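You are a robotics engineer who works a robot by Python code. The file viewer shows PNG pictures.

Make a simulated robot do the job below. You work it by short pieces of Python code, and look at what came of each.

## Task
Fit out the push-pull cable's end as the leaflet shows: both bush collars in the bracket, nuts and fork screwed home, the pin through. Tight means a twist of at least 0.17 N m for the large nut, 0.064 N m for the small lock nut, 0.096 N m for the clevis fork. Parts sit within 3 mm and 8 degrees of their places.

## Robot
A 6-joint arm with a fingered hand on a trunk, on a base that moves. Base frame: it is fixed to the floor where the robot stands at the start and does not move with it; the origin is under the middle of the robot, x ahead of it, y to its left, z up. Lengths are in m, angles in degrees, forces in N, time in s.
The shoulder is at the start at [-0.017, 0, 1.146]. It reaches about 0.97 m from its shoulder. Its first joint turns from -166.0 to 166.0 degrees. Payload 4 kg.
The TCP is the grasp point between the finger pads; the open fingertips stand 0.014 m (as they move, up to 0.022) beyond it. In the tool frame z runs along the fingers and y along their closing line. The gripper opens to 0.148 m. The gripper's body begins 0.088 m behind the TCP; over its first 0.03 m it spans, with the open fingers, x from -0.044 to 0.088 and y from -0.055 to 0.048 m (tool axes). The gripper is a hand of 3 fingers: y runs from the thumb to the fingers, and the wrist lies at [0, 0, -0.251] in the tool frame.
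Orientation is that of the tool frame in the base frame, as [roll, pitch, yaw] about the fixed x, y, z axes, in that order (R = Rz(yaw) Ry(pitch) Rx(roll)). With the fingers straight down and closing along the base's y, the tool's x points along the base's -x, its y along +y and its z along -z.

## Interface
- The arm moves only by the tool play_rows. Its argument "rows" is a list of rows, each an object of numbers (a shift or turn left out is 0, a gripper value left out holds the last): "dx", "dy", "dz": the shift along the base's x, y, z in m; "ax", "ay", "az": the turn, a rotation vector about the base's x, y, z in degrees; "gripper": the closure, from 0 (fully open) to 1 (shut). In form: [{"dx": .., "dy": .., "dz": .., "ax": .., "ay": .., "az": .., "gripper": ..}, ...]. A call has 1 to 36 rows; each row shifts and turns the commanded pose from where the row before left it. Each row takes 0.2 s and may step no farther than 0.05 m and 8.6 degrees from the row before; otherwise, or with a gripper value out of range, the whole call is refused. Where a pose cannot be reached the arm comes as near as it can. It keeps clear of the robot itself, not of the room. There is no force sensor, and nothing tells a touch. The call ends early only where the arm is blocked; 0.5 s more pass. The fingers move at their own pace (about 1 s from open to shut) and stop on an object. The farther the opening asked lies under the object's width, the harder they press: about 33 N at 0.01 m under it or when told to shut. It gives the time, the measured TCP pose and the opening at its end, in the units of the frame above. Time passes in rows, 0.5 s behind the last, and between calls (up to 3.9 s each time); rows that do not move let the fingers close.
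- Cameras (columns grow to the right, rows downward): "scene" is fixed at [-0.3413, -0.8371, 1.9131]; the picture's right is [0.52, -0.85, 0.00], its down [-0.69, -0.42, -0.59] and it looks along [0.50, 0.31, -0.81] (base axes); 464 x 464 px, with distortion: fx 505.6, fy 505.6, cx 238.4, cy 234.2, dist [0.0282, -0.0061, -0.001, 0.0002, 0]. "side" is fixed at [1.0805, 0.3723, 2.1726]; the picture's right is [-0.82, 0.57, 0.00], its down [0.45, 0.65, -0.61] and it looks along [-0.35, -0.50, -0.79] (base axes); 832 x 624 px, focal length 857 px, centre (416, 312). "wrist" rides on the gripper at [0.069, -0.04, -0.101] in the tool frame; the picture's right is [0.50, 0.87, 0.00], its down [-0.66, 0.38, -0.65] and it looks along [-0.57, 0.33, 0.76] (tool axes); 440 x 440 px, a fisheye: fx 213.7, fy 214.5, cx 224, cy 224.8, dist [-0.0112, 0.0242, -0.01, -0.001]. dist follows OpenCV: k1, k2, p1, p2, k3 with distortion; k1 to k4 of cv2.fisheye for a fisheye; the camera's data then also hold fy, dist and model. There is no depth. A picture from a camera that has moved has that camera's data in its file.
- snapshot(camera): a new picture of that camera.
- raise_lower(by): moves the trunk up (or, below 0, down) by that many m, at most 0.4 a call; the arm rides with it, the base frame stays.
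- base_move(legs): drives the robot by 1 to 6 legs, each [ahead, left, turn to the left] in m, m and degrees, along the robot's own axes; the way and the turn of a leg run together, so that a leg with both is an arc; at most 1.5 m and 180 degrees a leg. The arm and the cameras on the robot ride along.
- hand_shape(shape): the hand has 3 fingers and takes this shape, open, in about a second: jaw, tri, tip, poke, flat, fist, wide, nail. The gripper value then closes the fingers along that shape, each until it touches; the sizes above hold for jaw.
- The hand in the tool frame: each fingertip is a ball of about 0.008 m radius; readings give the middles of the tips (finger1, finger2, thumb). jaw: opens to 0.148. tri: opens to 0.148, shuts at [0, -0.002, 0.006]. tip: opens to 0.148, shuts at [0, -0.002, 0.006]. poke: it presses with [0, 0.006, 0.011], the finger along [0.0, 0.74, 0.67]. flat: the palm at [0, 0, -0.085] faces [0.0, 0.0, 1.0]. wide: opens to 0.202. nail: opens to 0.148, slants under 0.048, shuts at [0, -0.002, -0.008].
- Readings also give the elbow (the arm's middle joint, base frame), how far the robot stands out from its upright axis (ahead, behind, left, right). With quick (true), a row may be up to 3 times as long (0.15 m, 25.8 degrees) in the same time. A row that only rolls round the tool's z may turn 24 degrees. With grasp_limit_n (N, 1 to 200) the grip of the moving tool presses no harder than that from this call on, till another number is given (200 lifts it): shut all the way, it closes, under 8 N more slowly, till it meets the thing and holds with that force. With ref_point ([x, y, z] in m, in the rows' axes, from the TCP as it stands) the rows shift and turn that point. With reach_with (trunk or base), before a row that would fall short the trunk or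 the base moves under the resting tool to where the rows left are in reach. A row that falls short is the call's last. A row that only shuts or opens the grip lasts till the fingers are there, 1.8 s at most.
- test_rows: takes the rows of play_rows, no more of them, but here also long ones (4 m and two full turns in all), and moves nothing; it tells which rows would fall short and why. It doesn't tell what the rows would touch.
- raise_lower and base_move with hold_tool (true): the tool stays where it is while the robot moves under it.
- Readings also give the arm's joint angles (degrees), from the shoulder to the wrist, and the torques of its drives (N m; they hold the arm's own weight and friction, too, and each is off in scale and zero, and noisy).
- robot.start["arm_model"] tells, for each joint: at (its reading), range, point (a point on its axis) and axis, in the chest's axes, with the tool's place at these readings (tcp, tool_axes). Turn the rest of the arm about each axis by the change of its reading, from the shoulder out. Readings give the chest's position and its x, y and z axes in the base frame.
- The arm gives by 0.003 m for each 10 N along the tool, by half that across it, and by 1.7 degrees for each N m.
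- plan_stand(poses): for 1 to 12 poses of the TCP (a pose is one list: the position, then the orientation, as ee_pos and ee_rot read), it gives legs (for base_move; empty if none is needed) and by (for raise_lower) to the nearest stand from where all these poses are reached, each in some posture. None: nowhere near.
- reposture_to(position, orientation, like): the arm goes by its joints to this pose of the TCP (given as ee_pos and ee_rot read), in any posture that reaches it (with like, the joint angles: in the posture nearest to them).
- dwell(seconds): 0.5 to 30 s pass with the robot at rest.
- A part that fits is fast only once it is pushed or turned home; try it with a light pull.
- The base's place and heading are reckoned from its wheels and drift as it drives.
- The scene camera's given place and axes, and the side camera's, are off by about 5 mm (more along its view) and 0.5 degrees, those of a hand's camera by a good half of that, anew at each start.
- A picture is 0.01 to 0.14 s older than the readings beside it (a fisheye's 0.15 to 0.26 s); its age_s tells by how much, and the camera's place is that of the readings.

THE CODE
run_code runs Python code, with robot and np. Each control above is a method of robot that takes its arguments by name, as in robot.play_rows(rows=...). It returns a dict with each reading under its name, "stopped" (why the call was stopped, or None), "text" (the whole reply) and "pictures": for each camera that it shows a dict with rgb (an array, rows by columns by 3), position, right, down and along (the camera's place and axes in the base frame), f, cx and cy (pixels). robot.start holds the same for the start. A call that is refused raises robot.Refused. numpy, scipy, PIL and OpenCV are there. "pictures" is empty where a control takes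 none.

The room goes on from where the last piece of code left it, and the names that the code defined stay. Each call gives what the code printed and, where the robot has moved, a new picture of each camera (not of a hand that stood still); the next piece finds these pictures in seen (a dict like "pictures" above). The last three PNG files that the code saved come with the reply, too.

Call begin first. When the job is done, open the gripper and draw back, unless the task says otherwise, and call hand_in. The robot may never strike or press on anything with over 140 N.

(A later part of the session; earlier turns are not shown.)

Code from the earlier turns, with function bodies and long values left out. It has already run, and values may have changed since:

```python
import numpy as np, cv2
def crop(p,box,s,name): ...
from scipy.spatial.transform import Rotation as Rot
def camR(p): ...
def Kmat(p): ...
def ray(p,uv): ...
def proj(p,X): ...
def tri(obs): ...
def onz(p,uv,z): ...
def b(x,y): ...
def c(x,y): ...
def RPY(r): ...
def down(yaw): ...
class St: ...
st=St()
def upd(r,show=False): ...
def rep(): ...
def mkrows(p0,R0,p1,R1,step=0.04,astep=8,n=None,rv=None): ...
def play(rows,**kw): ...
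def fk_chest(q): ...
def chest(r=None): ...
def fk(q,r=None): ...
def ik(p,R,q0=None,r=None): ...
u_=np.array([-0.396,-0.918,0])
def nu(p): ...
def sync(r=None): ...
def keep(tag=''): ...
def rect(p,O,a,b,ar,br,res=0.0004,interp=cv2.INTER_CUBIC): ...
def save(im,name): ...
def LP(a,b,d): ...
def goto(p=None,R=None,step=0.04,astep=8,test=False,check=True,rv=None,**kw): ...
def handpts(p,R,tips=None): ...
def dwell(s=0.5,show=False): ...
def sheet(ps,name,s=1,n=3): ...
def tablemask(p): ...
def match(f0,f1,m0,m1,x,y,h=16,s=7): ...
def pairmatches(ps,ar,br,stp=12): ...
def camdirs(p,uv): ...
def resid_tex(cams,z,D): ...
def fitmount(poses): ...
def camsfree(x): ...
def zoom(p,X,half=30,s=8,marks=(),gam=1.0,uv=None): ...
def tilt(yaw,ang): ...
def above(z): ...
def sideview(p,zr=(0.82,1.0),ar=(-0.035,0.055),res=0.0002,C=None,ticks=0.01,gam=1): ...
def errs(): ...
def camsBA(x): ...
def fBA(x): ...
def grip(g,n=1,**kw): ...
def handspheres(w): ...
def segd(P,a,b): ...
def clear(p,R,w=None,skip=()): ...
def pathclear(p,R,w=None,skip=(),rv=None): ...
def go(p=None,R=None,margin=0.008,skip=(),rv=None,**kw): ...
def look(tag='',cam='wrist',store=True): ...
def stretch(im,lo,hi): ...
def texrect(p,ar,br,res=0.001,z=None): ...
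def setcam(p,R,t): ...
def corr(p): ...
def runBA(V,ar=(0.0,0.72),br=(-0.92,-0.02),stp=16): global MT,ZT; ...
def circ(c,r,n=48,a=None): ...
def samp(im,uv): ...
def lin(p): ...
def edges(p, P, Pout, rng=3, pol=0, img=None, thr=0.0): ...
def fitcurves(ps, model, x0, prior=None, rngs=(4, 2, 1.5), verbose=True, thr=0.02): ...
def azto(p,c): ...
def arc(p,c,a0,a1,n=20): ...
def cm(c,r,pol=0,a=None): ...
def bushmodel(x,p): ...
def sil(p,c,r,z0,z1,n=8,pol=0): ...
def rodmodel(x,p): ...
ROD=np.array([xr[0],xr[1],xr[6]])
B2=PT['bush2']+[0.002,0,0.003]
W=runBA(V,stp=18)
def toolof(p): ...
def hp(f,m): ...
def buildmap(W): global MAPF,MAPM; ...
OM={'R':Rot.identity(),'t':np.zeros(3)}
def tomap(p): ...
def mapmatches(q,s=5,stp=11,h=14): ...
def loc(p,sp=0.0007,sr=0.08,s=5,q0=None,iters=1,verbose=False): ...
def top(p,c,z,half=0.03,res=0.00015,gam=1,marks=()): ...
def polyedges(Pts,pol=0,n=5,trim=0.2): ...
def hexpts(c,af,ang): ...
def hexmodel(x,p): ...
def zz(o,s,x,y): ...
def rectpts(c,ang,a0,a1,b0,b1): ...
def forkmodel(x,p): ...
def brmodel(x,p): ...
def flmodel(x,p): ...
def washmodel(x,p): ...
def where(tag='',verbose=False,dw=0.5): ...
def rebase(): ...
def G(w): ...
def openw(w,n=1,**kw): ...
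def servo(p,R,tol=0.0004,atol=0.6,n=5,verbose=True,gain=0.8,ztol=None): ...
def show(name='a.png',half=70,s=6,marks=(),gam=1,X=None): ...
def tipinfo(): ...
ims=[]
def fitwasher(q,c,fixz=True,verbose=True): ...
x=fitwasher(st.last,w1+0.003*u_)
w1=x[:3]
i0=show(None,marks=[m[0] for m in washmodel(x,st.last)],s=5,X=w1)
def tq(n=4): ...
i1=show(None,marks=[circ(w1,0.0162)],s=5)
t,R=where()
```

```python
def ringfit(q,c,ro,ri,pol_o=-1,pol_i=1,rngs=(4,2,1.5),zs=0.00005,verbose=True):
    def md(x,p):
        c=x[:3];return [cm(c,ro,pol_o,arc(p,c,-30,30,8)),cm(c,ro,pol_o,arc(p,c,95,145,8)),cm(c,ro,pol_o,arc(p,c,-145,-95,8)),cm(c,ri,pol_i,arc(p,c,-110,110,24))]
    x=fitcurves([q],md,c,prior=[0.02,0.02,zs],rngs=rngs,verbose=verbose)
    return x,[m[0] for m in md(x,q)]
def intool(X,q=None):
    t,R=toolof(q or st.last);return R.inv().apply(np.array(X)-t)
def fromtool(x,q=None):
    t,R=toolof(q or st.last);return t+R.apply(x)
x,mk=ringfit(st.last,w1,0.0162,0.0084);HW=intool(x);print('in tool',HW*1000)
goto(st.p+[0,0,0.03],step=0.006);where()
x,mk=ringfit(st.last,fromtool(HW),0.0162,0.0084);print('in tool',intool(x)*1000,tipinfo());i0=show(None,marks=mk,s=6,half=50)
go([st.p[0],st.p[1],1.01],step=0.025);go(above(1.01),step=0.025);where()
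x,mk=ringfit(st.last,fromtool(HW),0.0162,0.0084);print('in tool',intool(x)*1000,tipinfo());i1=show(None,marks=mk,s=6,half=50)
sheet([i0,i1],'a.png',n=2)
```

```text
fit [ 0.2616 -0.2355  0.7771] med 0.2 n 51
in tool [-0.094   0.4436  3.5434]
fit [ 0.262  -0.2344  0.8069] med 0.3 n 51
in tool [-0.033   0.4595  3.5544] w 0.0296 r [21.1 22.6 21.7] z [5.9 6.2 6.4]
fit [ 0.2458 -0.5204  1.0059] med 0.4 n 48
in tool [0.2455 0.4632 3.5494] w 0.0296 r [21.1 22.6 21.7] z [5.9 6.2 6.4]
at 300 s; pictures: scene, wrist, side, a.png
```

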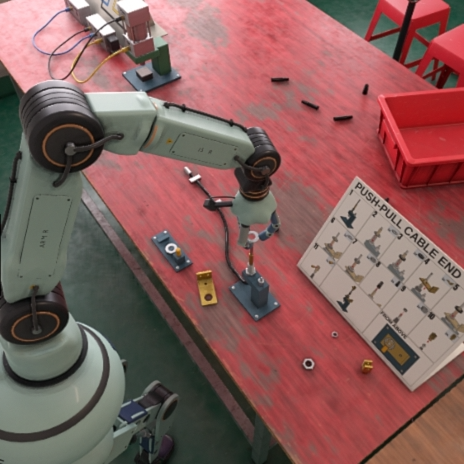

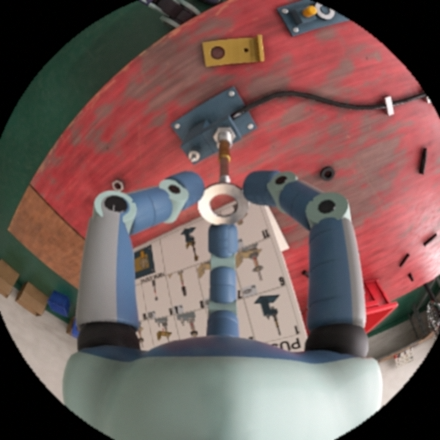

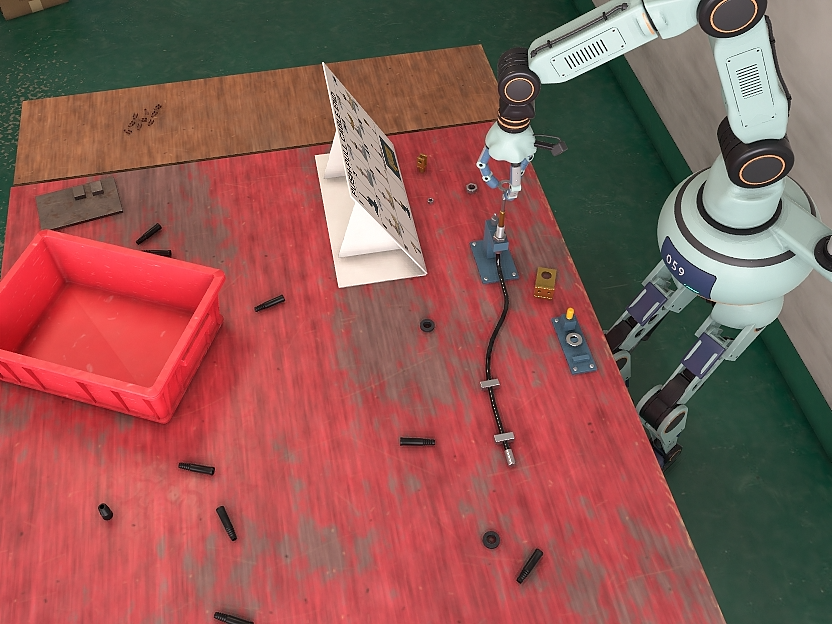

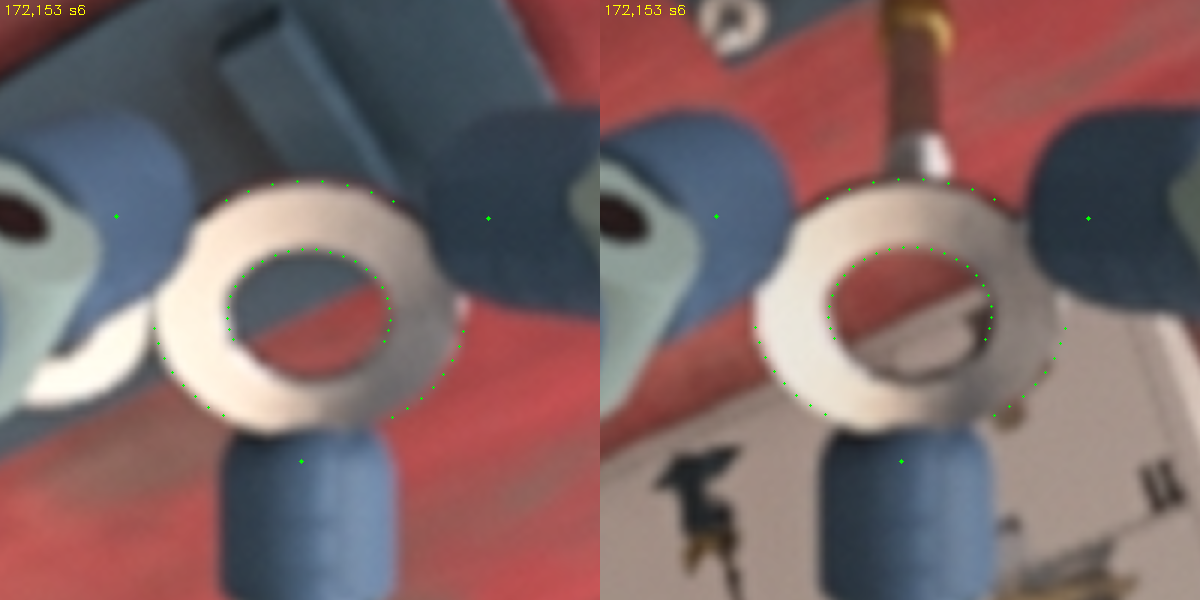

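```python
def fz(tqs=None,ref=None):
    # force on the TCP (world) from the change in joint torques
    pp,RR,P,A=fk(st.r['joint angles'])
    J=np.array([np.r_[np.cross(A[i],pp-P[i]),A[i]] for i in range(7)])
    d=np.array(tqs)-np.array(ref);sg=np.array([.15,.15,1e3,.06,.025,.025,.02])
    Aw=J/sg[:,None];pr=np.diag([1/30]*3+[1/0.15]*2+[1/0.5])
    return np.linalg.solve(Aw.T@Aw+pr@pr,Aw.T@(-d/sg))
HW=np.array([0,0.00045,0.00355])
def tgt(z,yaw,H): 
    o=down(yaw).apply(H);return np.array([ROD[0]-o[0],ROD[1]-o[1],z])
servo(tgt(1.0,96.7,HW),96.7,n=3)
goto(tgt(0.95,96.7,HW),step=0.012);servo(tgt(0.95,96.7,HW),96.7,n=2,tol=0.0007)
goto(tgt(0.905,96.7,HW),step=0.012);servo(tgt(0.905,96.7,HW),96.7,n=6,tol=0.0003)
ref=tq(4);ims=[show(None,s=5,half=55,marks=[circ(fromtool(HW),0.0162)])]
for i in range(9):
    play([dict(dz=-0.001)]);t,R=where();F=fz(tq(2),ref)
    print(round(st.p[2],4),t.round(4),((fromtool(HW)-ROD)[:2]*1000).round(2),F.round(2),tipinfo())
    ims.append(show(None,s=5,half=55,marks=[circ(fromtool(HW),0.0162)]))
    if F[2]>2.5: break
sheet([ims[0]]+ims[-5:],'a.png')
```

```text
servo [ 0.48 -0.6  -9.57] [-0.11  0.02  0.2 ] 705
 servo [-0.45 -1.28 -0.83] [-0.1   0.02  0.19] 693
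 servo [-0.14  0.21  0.19] [-0.12  0.01  0.2 ] 690
 servo [-0.79  0.93  1.47] [-0.13 -0.    0.19] 565
 servo [-0.05 -0.03 -0.4 ] [-0.11  0.02  0.19] 573
 servo [-0.14 -0.06 -0.86] [-0.15 -0.    0.2 ] 420
 servo [-0.05 -0.11  0.17] [-0.14  0.    0.2 ] 415
0.904 [ 0.2451 -0.5214  0.9038] [-0.84 -0.36] [-0.07  0.08 -0.05 -0.02 -0.02 -0.01] w 0.0296 r [21.1 22.6 21.7] z [5.9 6.2 6.4]
0.903 [ 0.246  -0.5209  0.9028] [0.04 0.14] [ 0.13 -0.05  0.1   0.    0.02 -0.01] w 0.0296 r [21.1 22.6 21.7] z [5.9 6.2 6.4]
0.902 [ 0.2451 -0.5214  0.9017] [-0.85 -0.37] [ 0.16  0.12 -0.01 -0.03  0.03 -0.  ] w 0.0296 r [21.1 22.6 21.7] z [5.9 6.2 6.4]
0.901 [ 0.2452 -0.5215  0.9007] [-0.8  -0.42] [ 0.25 -0.   -0.16  0.01  0.02  0.  ] w 0.0296 r [21.1 22.6 21.7] z [5.9 6.2 6.4]
0.9 [ 0.2457 -0.5222  0.8999] [-0.22 -1.14] [ 0.53  0.55  0.38  0.01  0.07 -0.  ] w 0.0297 r [21.1 21.9 21.7] z [5.9 5.  6.4]
0.899 [ 0.2458 -0.522   0.8993] [-0.2  -0.96] [ 0.5   0.45  1.06 -0.01  0.02  0.  ] w 0.0297 r [21.1 21.9 21.7] z [5.9 5.  6.4]
0.898 [ 0.2458 -0.5218  0.8978] [-0.19 -0.7 ] [ 0.81 -0.04 -0.26  0.05  0.1  -0.01] w 0.0297 r [21.7 21.9 21.7] z [5.3 5.  6.4]
0.897 [ 0.2459 -0.5217  0.8967] [-0.08 -0.65] [ 0.34 -0.18 -0.2   0.06  0.04 -0.  ] w 0.0297 r [21.7 21.9 21.7] z [5.3 5.  6.4]
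0.896 [ 0.246  -0.5218  0.8957] [-0.02 -0.78] [ 0.38  0.09 -0.12 -0.03  0.08 -0.01] w 0.0297 r [21.7 21.9 21.7] z [5.3 5.  6.4]
at 323 s; pictures: scene, wrist, side, a.png
```

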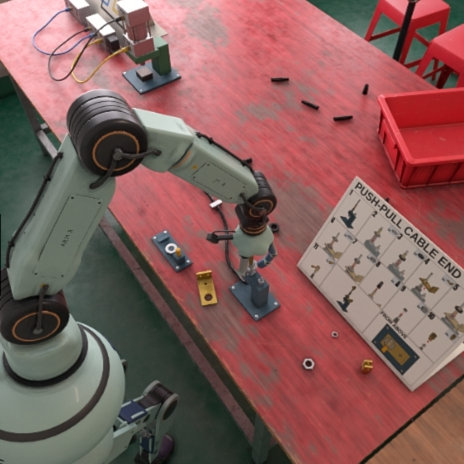

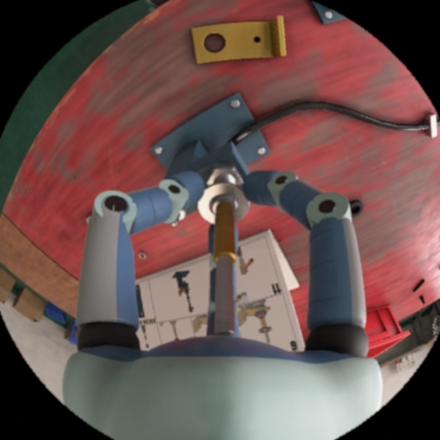

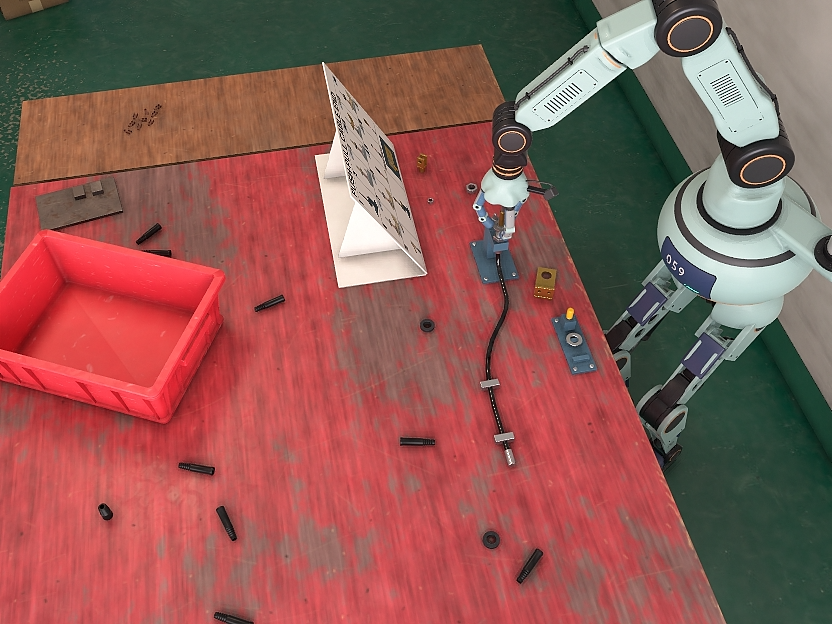

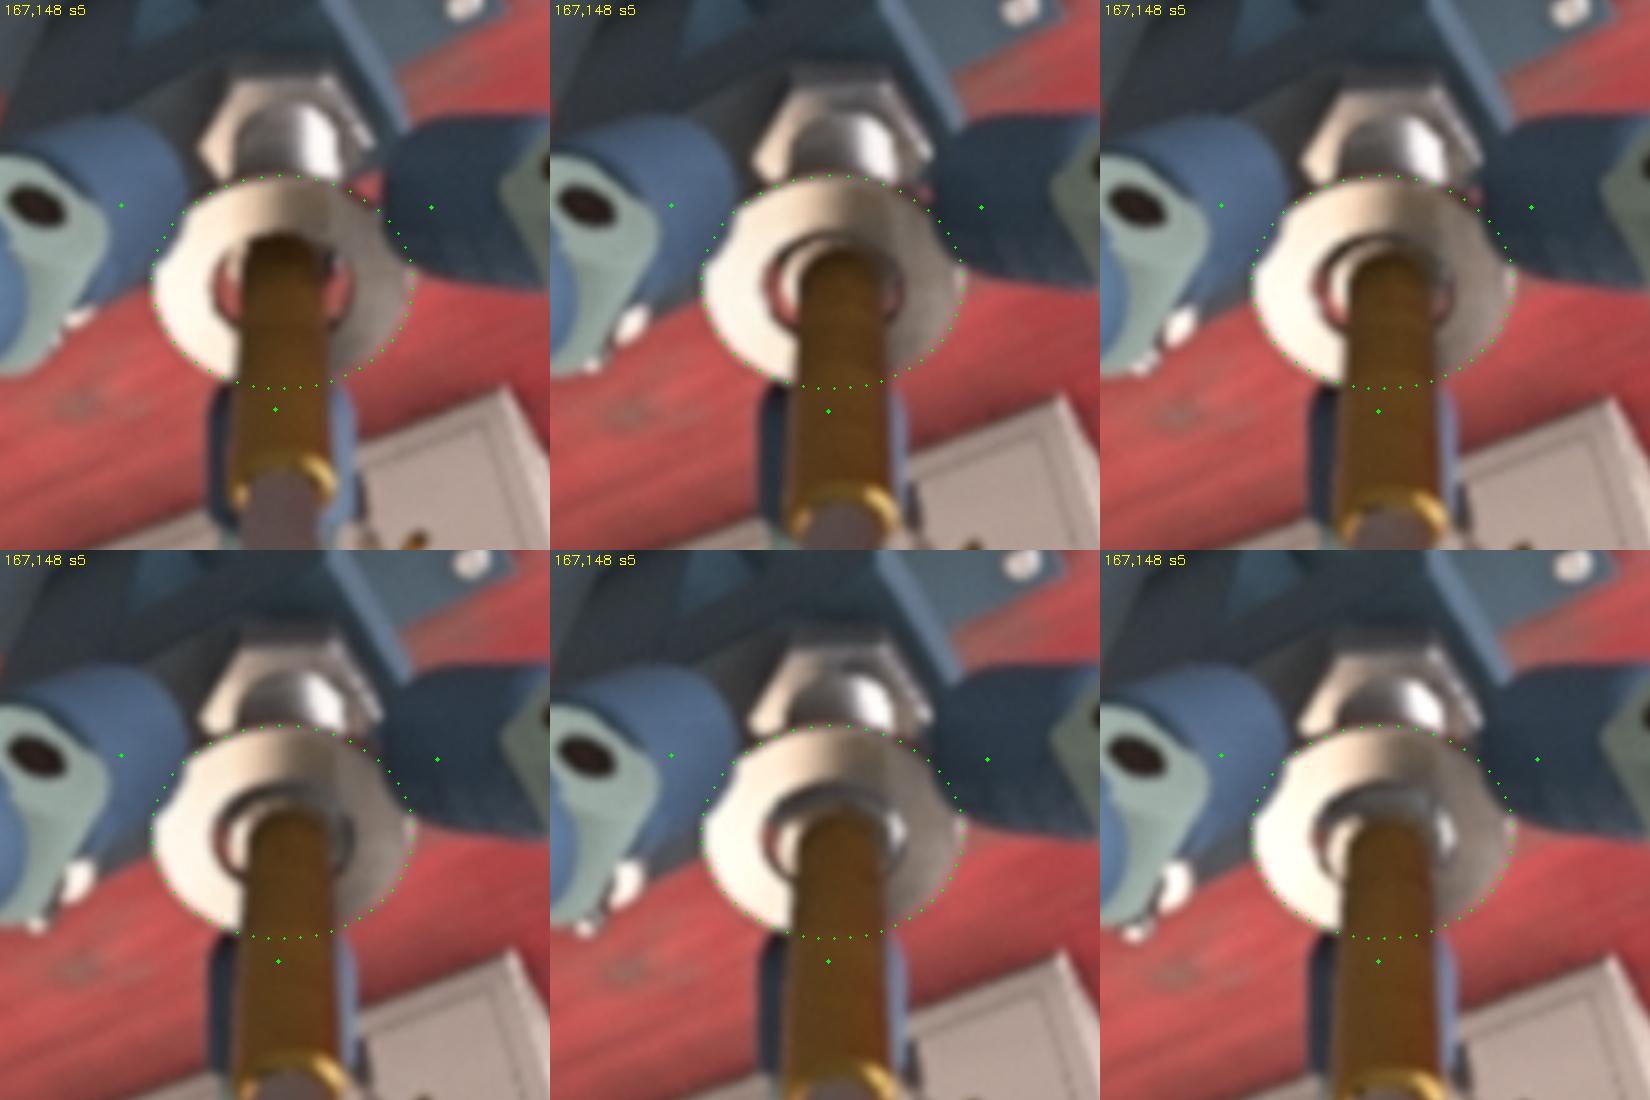

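```python
play([dict(dy=0.0005)])
for i in range(24):
    play([dict(dz=-0.001)]);t,R=where();F=fz(tq(2),ref)
    print(round(st.p[2],4),t.round(4),((fromtool(HW)-ROD)[:2]*1000).round(2),F.round(2),tipinfo())
    if F[2]>2.5: break
show('a.png',half=100,s=4,marks=[circ(fromtool(HW),0.0162)],X=above(0.92))
```

```text
0.895 [ 0.2456 -0.5211  0.895 ] [-0.32 -0.04] [ 0.48 -0.2   0.36  0.01  0.03 -0.02] w 0.0297 r [21.7 21.9 21.7] z [5.3 5.  6.4]
0.894 [ 0.2456 -0.5212  0.8944] [-0.35 -0.12] [ 0.53 -0.33  1.31  0.02  0.04 -0.01] w 0.0297 r [21.7 21.9 21.7] z [5.3 5.  6.4]
0.893 [ 0.2456 -0.5212  0.8941] [-0.38 -0.11] [ 0.52 -0.17  2.19 -0.01  0.06 -0.02] w 0.0297 r [21.7 21.9 21.7] z [5.3 5.  6.4]
0.892 [ 0.2461 -0.5207  0.8935] [0.12 0.33] [-0.31 -0.75  5.    0.07  0.06 -0.01] w 0.0297 r [21.7 21.9 21.7] z [5.3 5.  6.4]
at 329 s; pictures: scene, wrist, side, a.png
```

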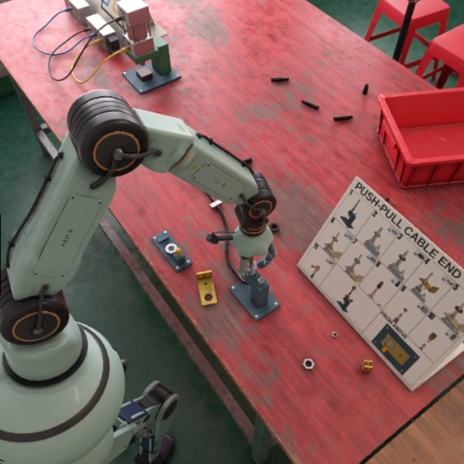

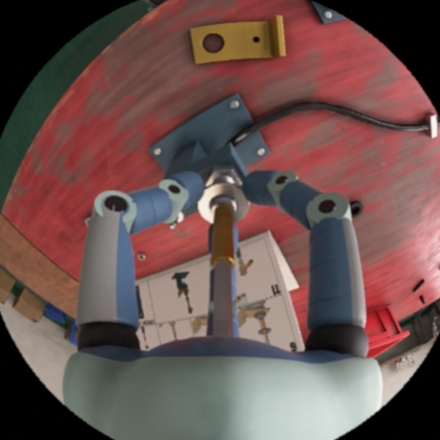

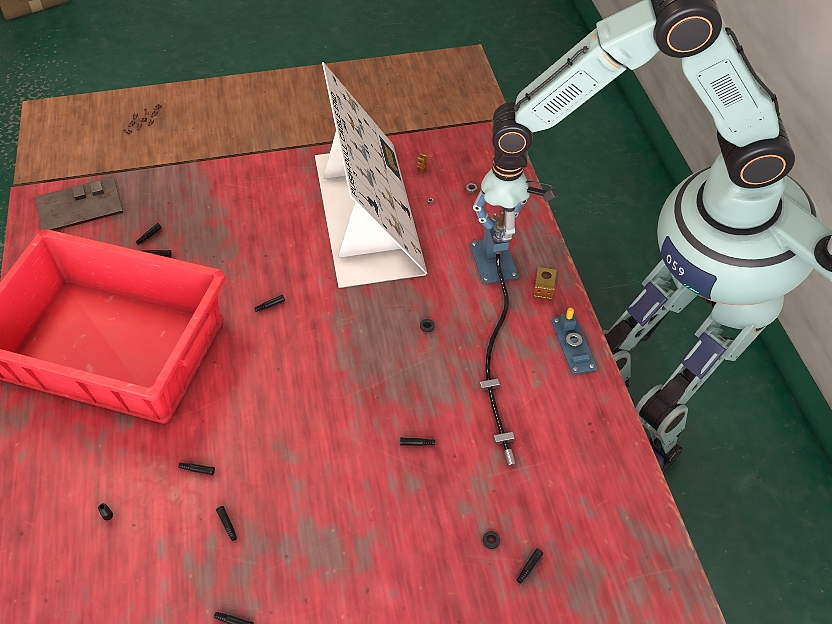

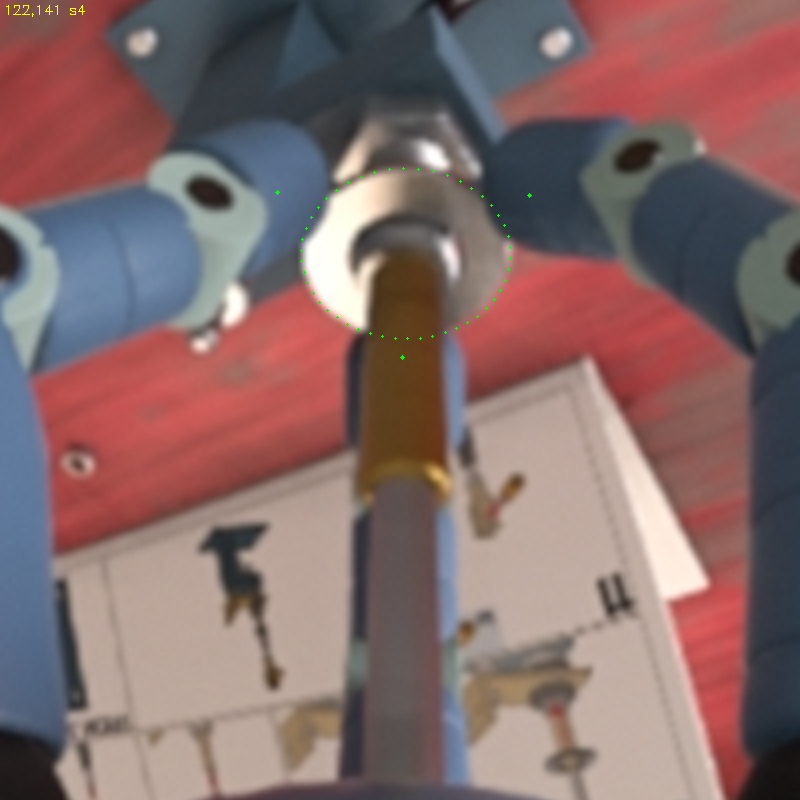

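```python
play([dict(dz=0.0035)]);t,R=where();print(t,fz(tq(2),ref).round(2))
openw(0.055,1);dwell(1.0);where();i0=show(None,half=60,s=6,X=above(0.875),marks=[circ(above(0.865),0.0162)])
goto(above(0.93),step=0.015);openw(0.09,1);dwell(0.5);where();i1=show(None,half=60,s=6,X=above(0.875),marks=[circ(above(0.865),0.0162)])
x=fitcurves([st.last],lambda x,p:[cm(x[:3],0.0162,-1,arc(p,x[:3],-150,150,30))],above(0.865),prior=[0.0005,0.0005,0.01])
sheet([i0,i1],'a.png',n=2)
goto(above(1.02),step=0.025)
```

```text
[ 0.2458 -0.5202  0.8954] [ 1.19 -1.32 -0.37  0.06  0.14 -0.  ]
fit [ 0.246  -0.5205  0.8666] med 0.19 n 31
at 337 s; pictures: scene, wrist, side, a.png
```

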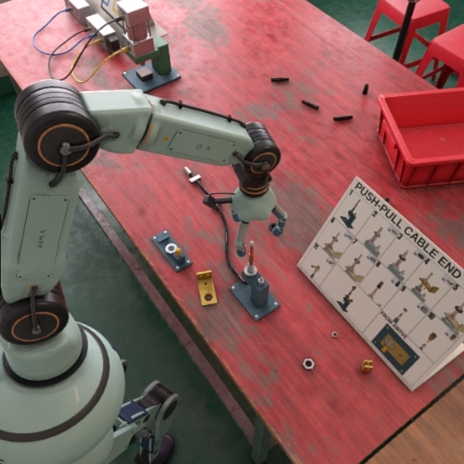

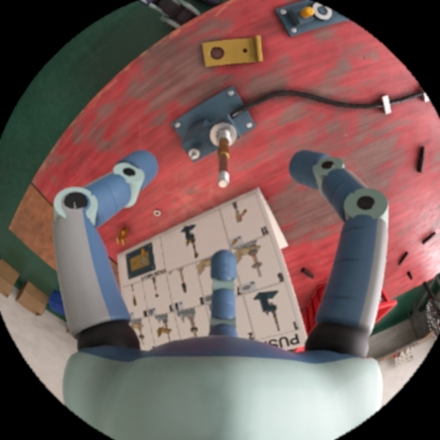

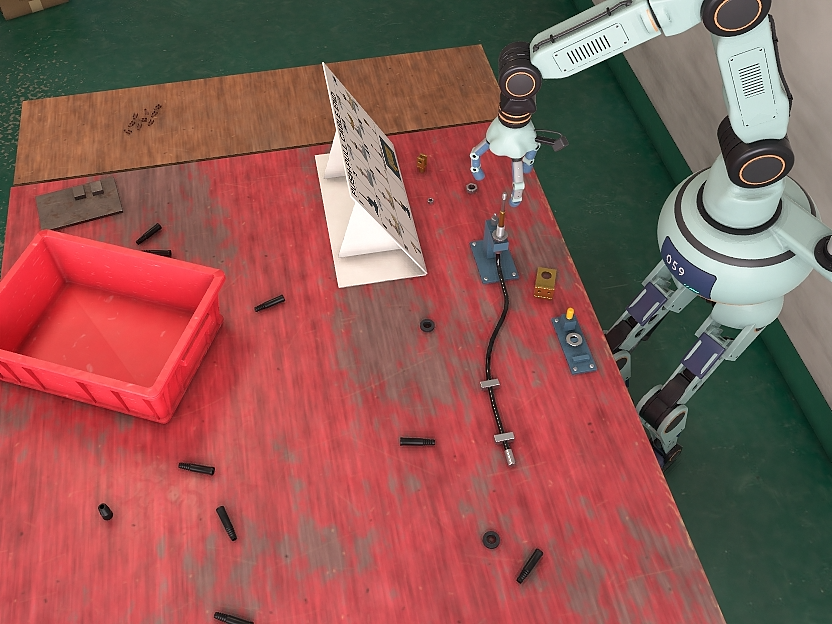

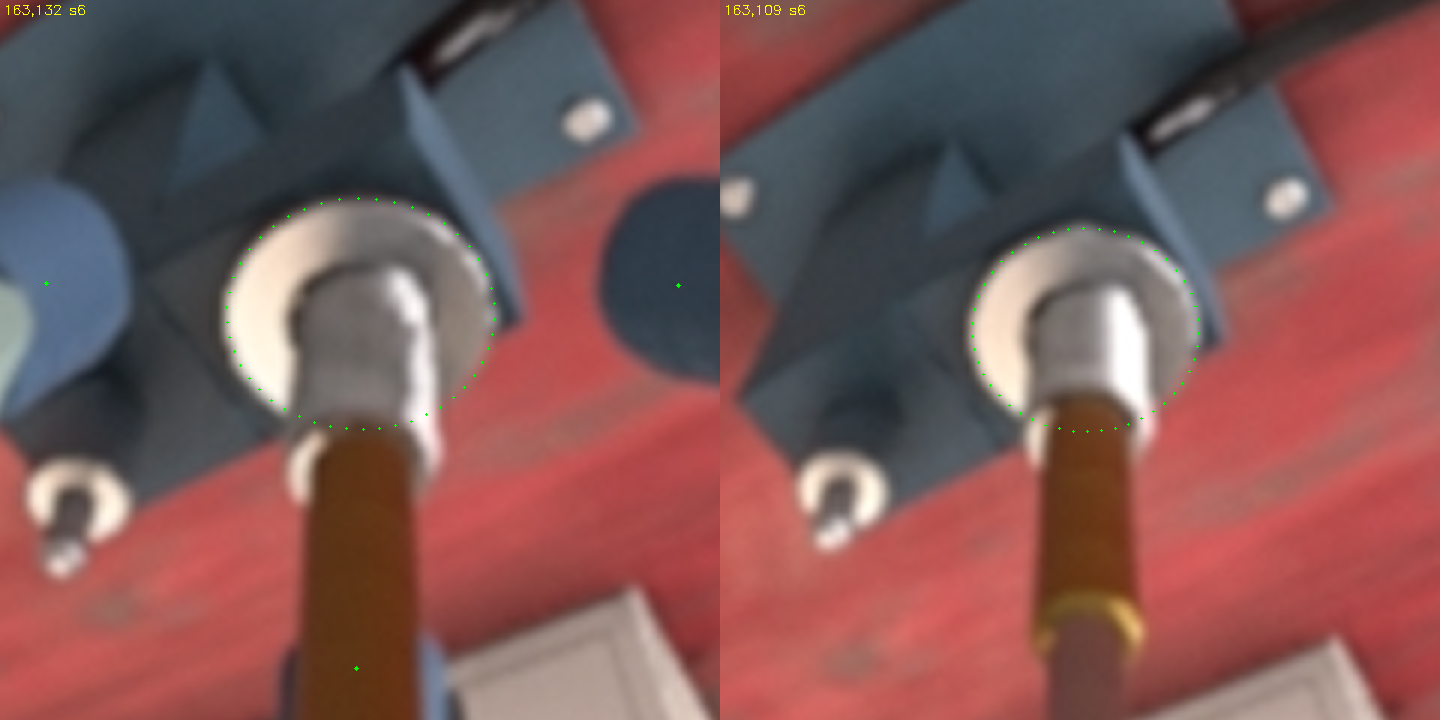

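```python
def play(rows,**kw):
    r=None;Ri=OM['R'].inv()
    for i in range(0,len(rows),36):
        ch=[{k:float(v) for k,v in w.items()} for w in rows[i:i+36]];out=[]
        for w in ch:
            o={}
            d=np.array([w.get(k,0.) for k in('dx','dy','dz')]);a=np.array([w.get(k,0.) for k in('ax','ay','az')])
            if d.any(): o.update(zip(('dx','dy','dz'),map(float,Ri.apply(d))))
            if a.any(): o.update(zip(('ax','ay','az'),map(float,Ri.apply(a))))
            if 'gripper' in w: o['gripper']=w['gripper']
            out.append(o)
        r=robot.play_rows(rows=out,**kw)
        for w in ch:
            st.p=st.p+np.array([w.get('dx',0),w.get('dy',0),w.get('dz',0)])
            st.R=Rot.from_rotvec([w.get('ax',0),w.get('ay',0),w.get('az',0)],degrees=True)*st.R
        upd(r)
        if r.get('stopped') or 'short' in r['text']:
            print(r['text']); sync(); raise Exception('move stopped')
    return r
def meas(r=None):
    r=r or st.r
    return OM['R'].apply(r['ee_pos'])+OM['t'],OM['R']*RPY(r['ee_rot'])
def sync(r=None): st.p,st.R=meas(r)
def errs():
    t,R=meas();return t-st.p,(R*st.R.inv()).as_rotvec(degrees=True)
def goto(p=None,R=None,step=0.04,astep=8,test=False,check=True,rv=None,**kw):
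    p=st.p if p is None else np.array(p,float)
    R=st.R if R is None else (down(R) if np.isscalar(R) else R)
    rows=mkrows(st.p,st.R,p,R,step,astep,rv=rv)
    if test or check:
        tr=rows if len(rows)<=36 else mkrows(st.p,st.R,p,R,n=30,rv=rv)
        Ri=OM['R'].inv()
        tr=[dict(zip(('dx','dy','dz','ax','ay','az'),map(float,np.r_[Ri.apply([w['dx'],w['dy'],w['dz']]),Ri.apply([w['ax'],w['ay'],w['az']])]))) for w in tr]
        t=robot.test_rows(rows=tr)['text']
        if test: return t
        if 'would fall short' in t: raise Exception(t)
    r=play(rows,**kw);e,a=errs()
    if np.linalg.norm(e)>0.0045 or np.linalg.norm(a)>1: print('pose err',e,a)
    return r
def reloc(offsets=((0,0,0),(0.004,0,0),(-0.004,0,0.0)),s=25):
    Ds=[]
    for o in offsets:
        if any(o): play([dict(dx=o[0],dy=o[1],dz=o[2])])
        dwell(0.5);p=look('',store=False);c=corr(p)
        q=loc(p,sp=0.02,sr=1.5,s=s,iters=3,verbose=True)
        if q['n']<30: raise Exception('reloc failed')
        dR=(Rot.from_matrix(camR(q).T)*Rot.from_matrix(camR(c).T).inv()).as_rotvec(degrees=True)
        Ds.append((dR,q['position'],c['position']))
        OM['R']=Rot.from_rotvec([0,0,np.mean([d[0][2] for d in Ds])],degrees=True)
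        OM['t']=np.mean([d[1]-OM['R'].apply(d[2]) for d in Ds],0);s=6
    print('OM',np.mean([d[0] for d in Ds],0).round(2),OM['t'],'shift here',Ds[-1][1]-Ds[-1][2])
    rebase()
def drive(legs):
    r=upd(robot.base_move(legs=legs));sync();print(r['stopped'],r['robot x, y, heading'],r['stands out']);return r
go([0.27,-0.55,1.04],96.7)
drive([[0.087,0.202,0]])
reloc()
print(ik(B2+[0,0,0.005],down(150),[0,60,0,60,0,50,-60]))
```

```text
None [-0.0281, -0.0748, -0.5] [0.443, 0.299, 0.348, 0.343]
loc n 762 d [ 0.24  1.58 -1.29] [-0.04  0.01  0.05] med 0.07
loc n 773 d [-0.19 -0.76  0.94] [-0.04  0.    0.09] med 0.08
loc n 776 d [ 0.44 -0.09  0.97] [ 0.01 -0.03 -0.03] med 0.07
OM [-0.02 -0.01  0.08] [-0.0001  0.0007 -0.0005] shift here [0.0006 0.0011 0.0002]
(array([ -3.2,  65.6,   0. ,  41.7,  -0.6,  63.4, -56.9]), 0.0)
at 344 s; pictures: scene, wrist, side
```

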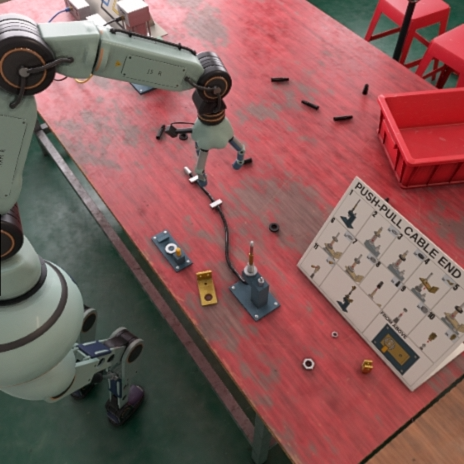

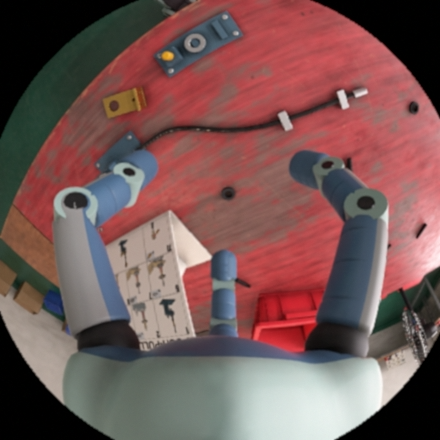

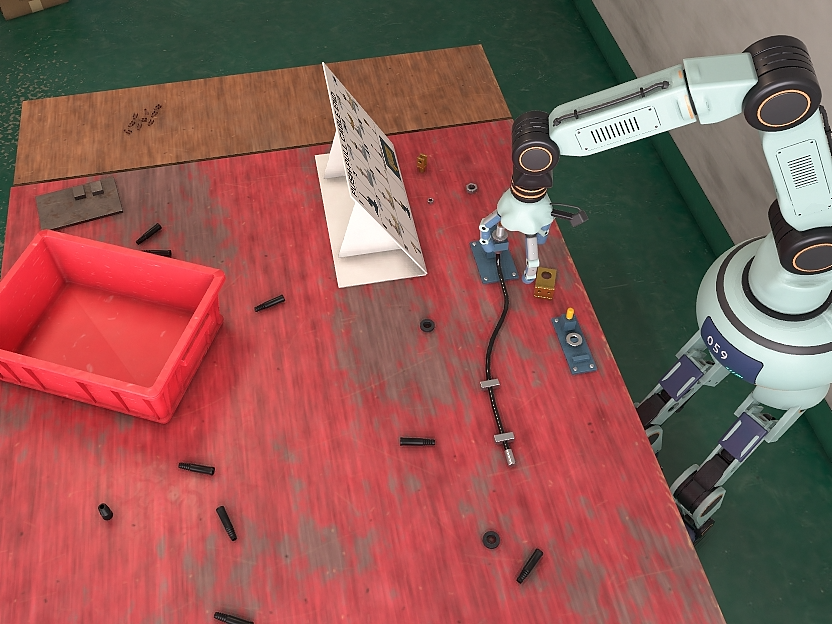

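```python
go([0.5,-0.17,0.93],110);ps=[]
for P,yaw in [((0.58,-0.09,0.88),110),((0.625,-0.04,0.835),60),((0.625,-0.04,0.835),130),((0.625,-0.04,0.835),200)]:
    go(P,yaw);where(verbose=True);ps.append(st.last)
W+=ps;buildmap(W)
X,e=tri([(W[28],zz((200,225),9,224,240)),(W[29],zz((195,179),9,217,245))]);print(X,e)
sheet([top(p,X,0.767,0.1,0.0004,gam=0.6) for p in ps[1:]]+[zoom(p,X,25,10,gam=0.5) for p in ps[1:]],'a.png')
```

```text
loc n 221 d [-0.5  -2.26  0.58] [ 0.12 -0.01 -0.09] med 0.13
loc n 176 d [ 0.43 -2.16  0.74] [ 0.01  0.02 -0.08] med 0.14
loc n 119 d [-0.18 -1.14  0.27] [0.08 0.08 0.  ] med 0.18
loc n 135 d [ 0.62 -2.24  1.19] [-0.01  0.06  0.05] med 0.15
[ 0.6368 -0.0387  0.7695] [[0.0, -0.0], [-0.0, 0.0]]
at 355 s; pictures: scene, wrist, side, a.png
```

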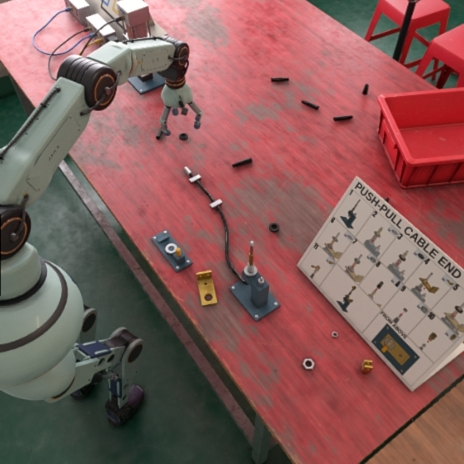

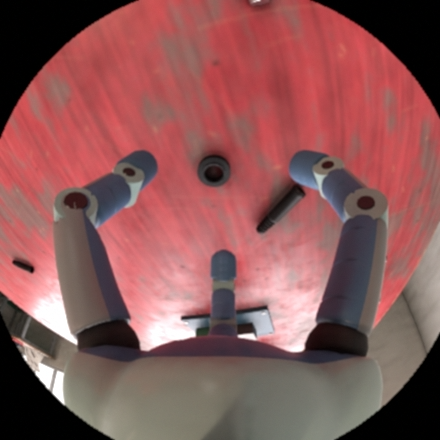

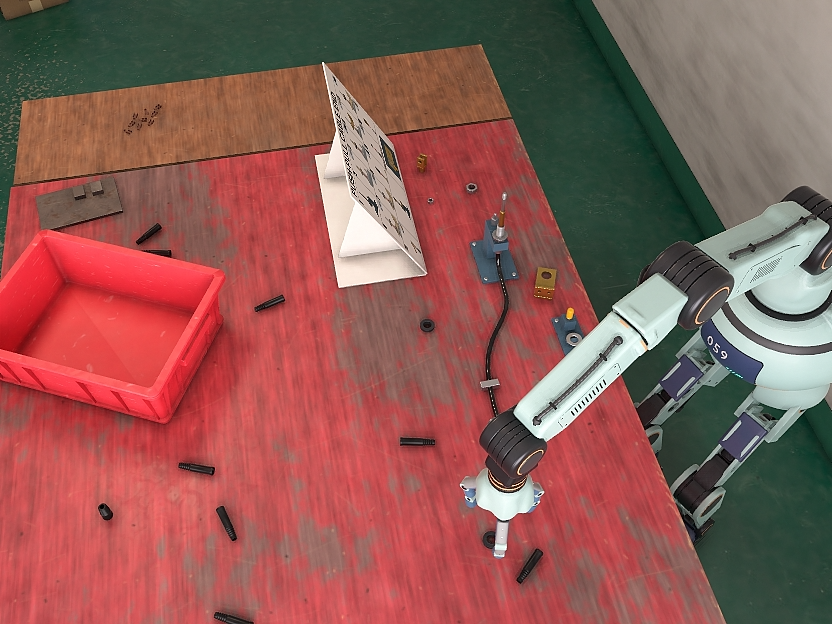

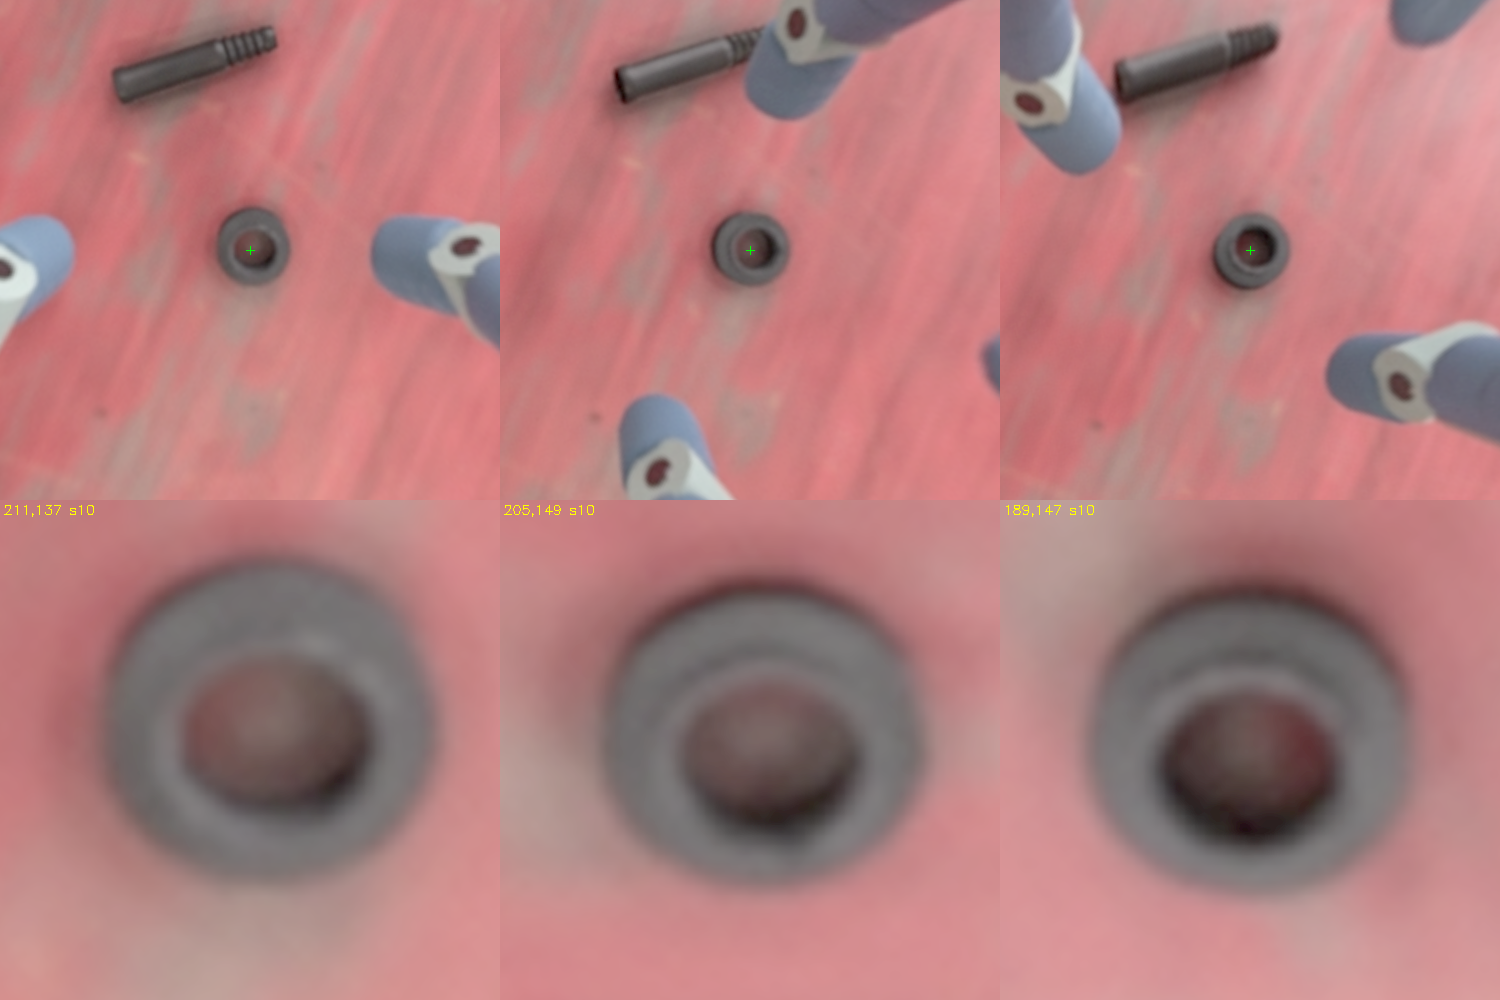

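```python
def bush2model(x,p):
    c=x[:3];cf=[x[0],x[1],x[3]];cb=[x[0],x[1],x[4]]
    return [cm(cf,0.0151,0,arc(p,c,95,265)),cm(c,0.0083,1),cm(cb,0.0151,0,arc(p,c,-80,80))]
x=fitcurves(ps[1:],bush2model,[*X,0.767,0.761]);B2=x[:3]
openw(0.044,1);dwell(1.0)
go([B2[0],B2[1],0.80],96.7);servo([B2[0],B2[1],0.80],96.7,n=2)
goto([B2[0],B2[1],0.780],step=0.008);servo([B2[0],B2[1],0.778],96.7,n=4)
def touchdown(step=0.0007,n=10,thr=1.0,verbose=True):
    ref=tq(3)
    for i in range(n):
        play([dict(dz=-step)]);t,R=where();F=fz(tq(2),ref)
        if verbose: print(round(st.p[2],4),t.round(4),F.round(2))
        if F[2]>thr: return t,ref
    return t,ref
t,ref=touchdown()
i0=show(None,s=5,gam=0.6,marks=[m[0] for m in bush2model(x,st.last)])
grip(1.0,grasp_limit_n=4);print(tipinfo());dwell(1.0);t,R=where();print(t,tipinfo(),fz(tq(2),ref).round(2))
i1=show(None,s=5,gam=0.6,marks=[m[0] for m in bush2model(x,st.last)])
sheet([i0,i1],'a.png',n=2)
```

```text
fit [ 0.6383 -0.0381  0.7692  0.7663  0.761 ] med 0.2 n 264
 servo [ 0.84 -0.68 -0.34] [ 0.   -0.11  0.01] 97
 servo [ 0.17  0.19 -0.26] [-0.   -0.21 -0.04] 92
 servo [-0.2   1.42 -1.9 ] [ 0.03 -0.1  -0.06] 68
 servo [-0.3  -0.36 -0.26] [-0.08 -0.21 -0.05] 68
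 servo [ 0.43  0.26 -0.48] [-0.1  -0.16 -0.04] 66
 servo [-0.18 -0.34  0.79] [-0.09 -0.22 -0.06] 66
0.7773 [ 0.6387 -0.0377  0.7773] [-0.36 -0.04 -0.    0.01 -0.1  -0.  ]
0.7766 [ 0.6386 -0.0377  0.7763] [-0.02 -0.12 -0.01  0.02 -0.03  0.01]
0.7759 [ 0.6386 -0.0378  0.7763] [-0.1  -0.12  0.09  0.03 -0.03  0.01]
0.7752 [ 0.6386 -0.0378  0.7757] [-0.36 -0.1   1.09 -0.01 -0.09  0.  ]
w 0.0249 r [20.1 20.5 19.8] z [6.7 6.3 5.8]
[ 0.6386 -0.0377  0.7757] w 0.0250 r [20.1 20.5 19.8] z [6.7 6.3 5.8] [-0.2   0.13  1.21  0.02  0.   -0.  ]
at 376 s; pictures: scene, wrist, side, a.png
```

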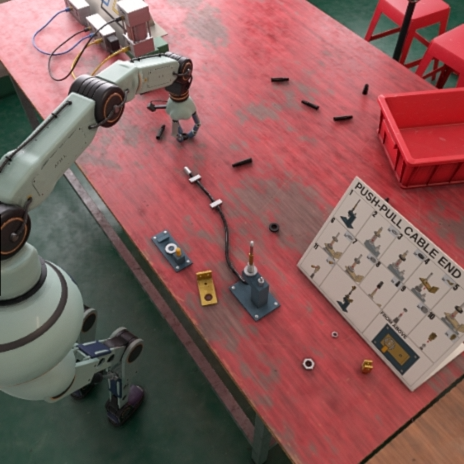

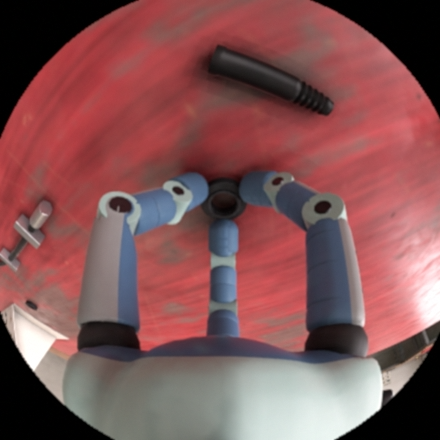

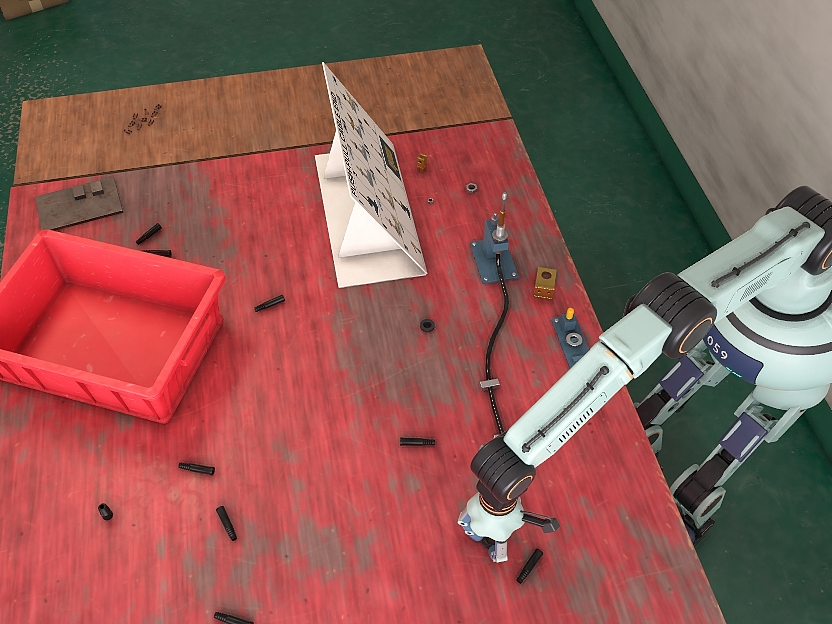

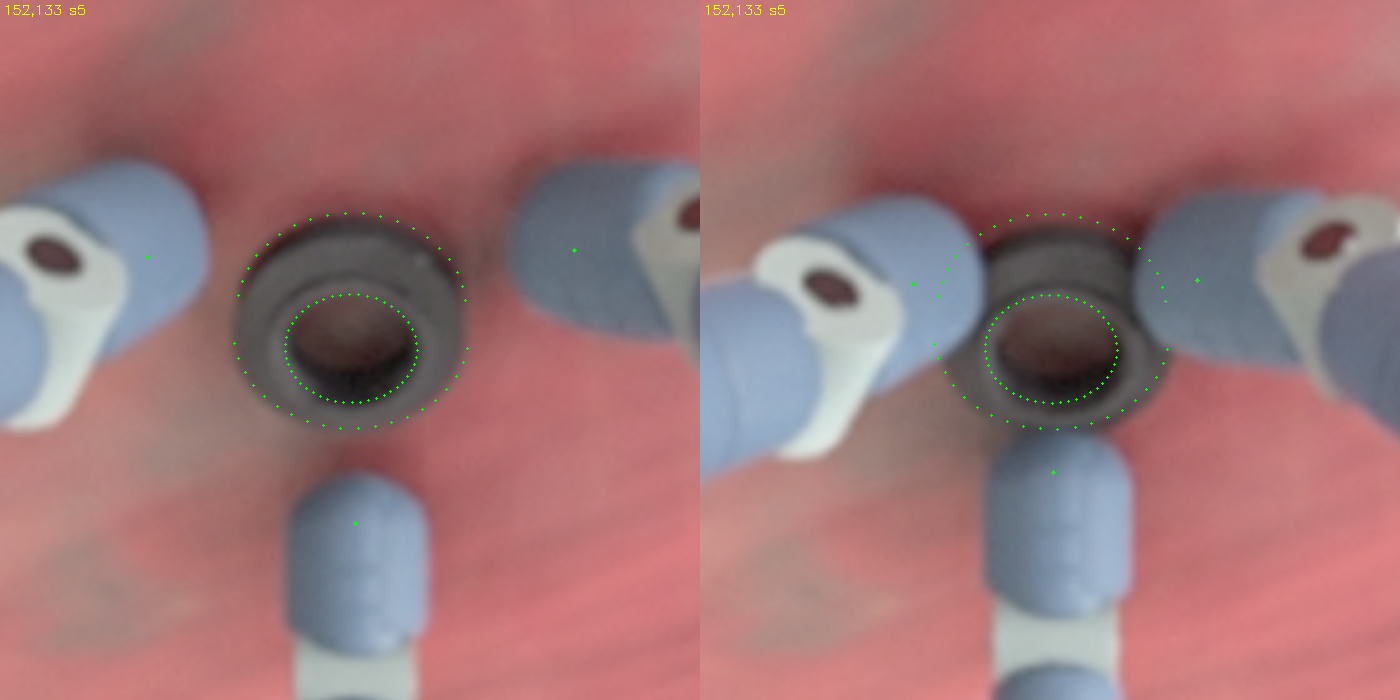

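```python
def holefit(q,c,r,pol=1,rngs=(3,1.5,1),zs=0.00005,a=None,verbose=False):
    md=lambda x,p:[cm(x[:3],r,pol,a=None if a is None else arc(p,x[:3],*a))]
    x=fitcurves([q],md,c,prior=[0.02,0.02,zs],rngs=rngs,verbose=verbose);return x,[m[0] for m in md(x,q)]
xx,mk=holefit(st.last,B2,0.0083);HB=intool(xx);print(HB*1000)
play([dict(dz=0.003)]*2);ims=[]
for i in range(3):
    where(dw=2.0);xx,mk=holefit(st.last,fromtool(HB),0.0083);print(st.r['time'],toolof(st.last)[0],intool(xx)*1000,tipinfo());ims.append(show(None,s=6,half=45,gam=0.6,marks=mk))
sheet(ims,'a.png')
```

```text
[-1.1627  1.529   6.4302]
379.2 [ 0.6386 -0.0377  0.7814] [-0.8087  1.6287  6.4088] w 0.0250 r [19.6 20.5 19. ] z [5.8 6.3 6.3]
381.2 [ 0.6386 -0.0376  0.7814] [-1.2176  1.4417  6.4155] w 0.0251 r [19.6 20.5 19. ] z [5.8 6.3 6.3]
383.2 [ 0.6386 -0.0377  0.7814] [-0.9213  1.629   6.414 ] w 0.0251 r [19.6 20.5 19. ] z [5.8 6.3 6.3]
at 383 s; pictures: scene, wrist, side, a.png
```

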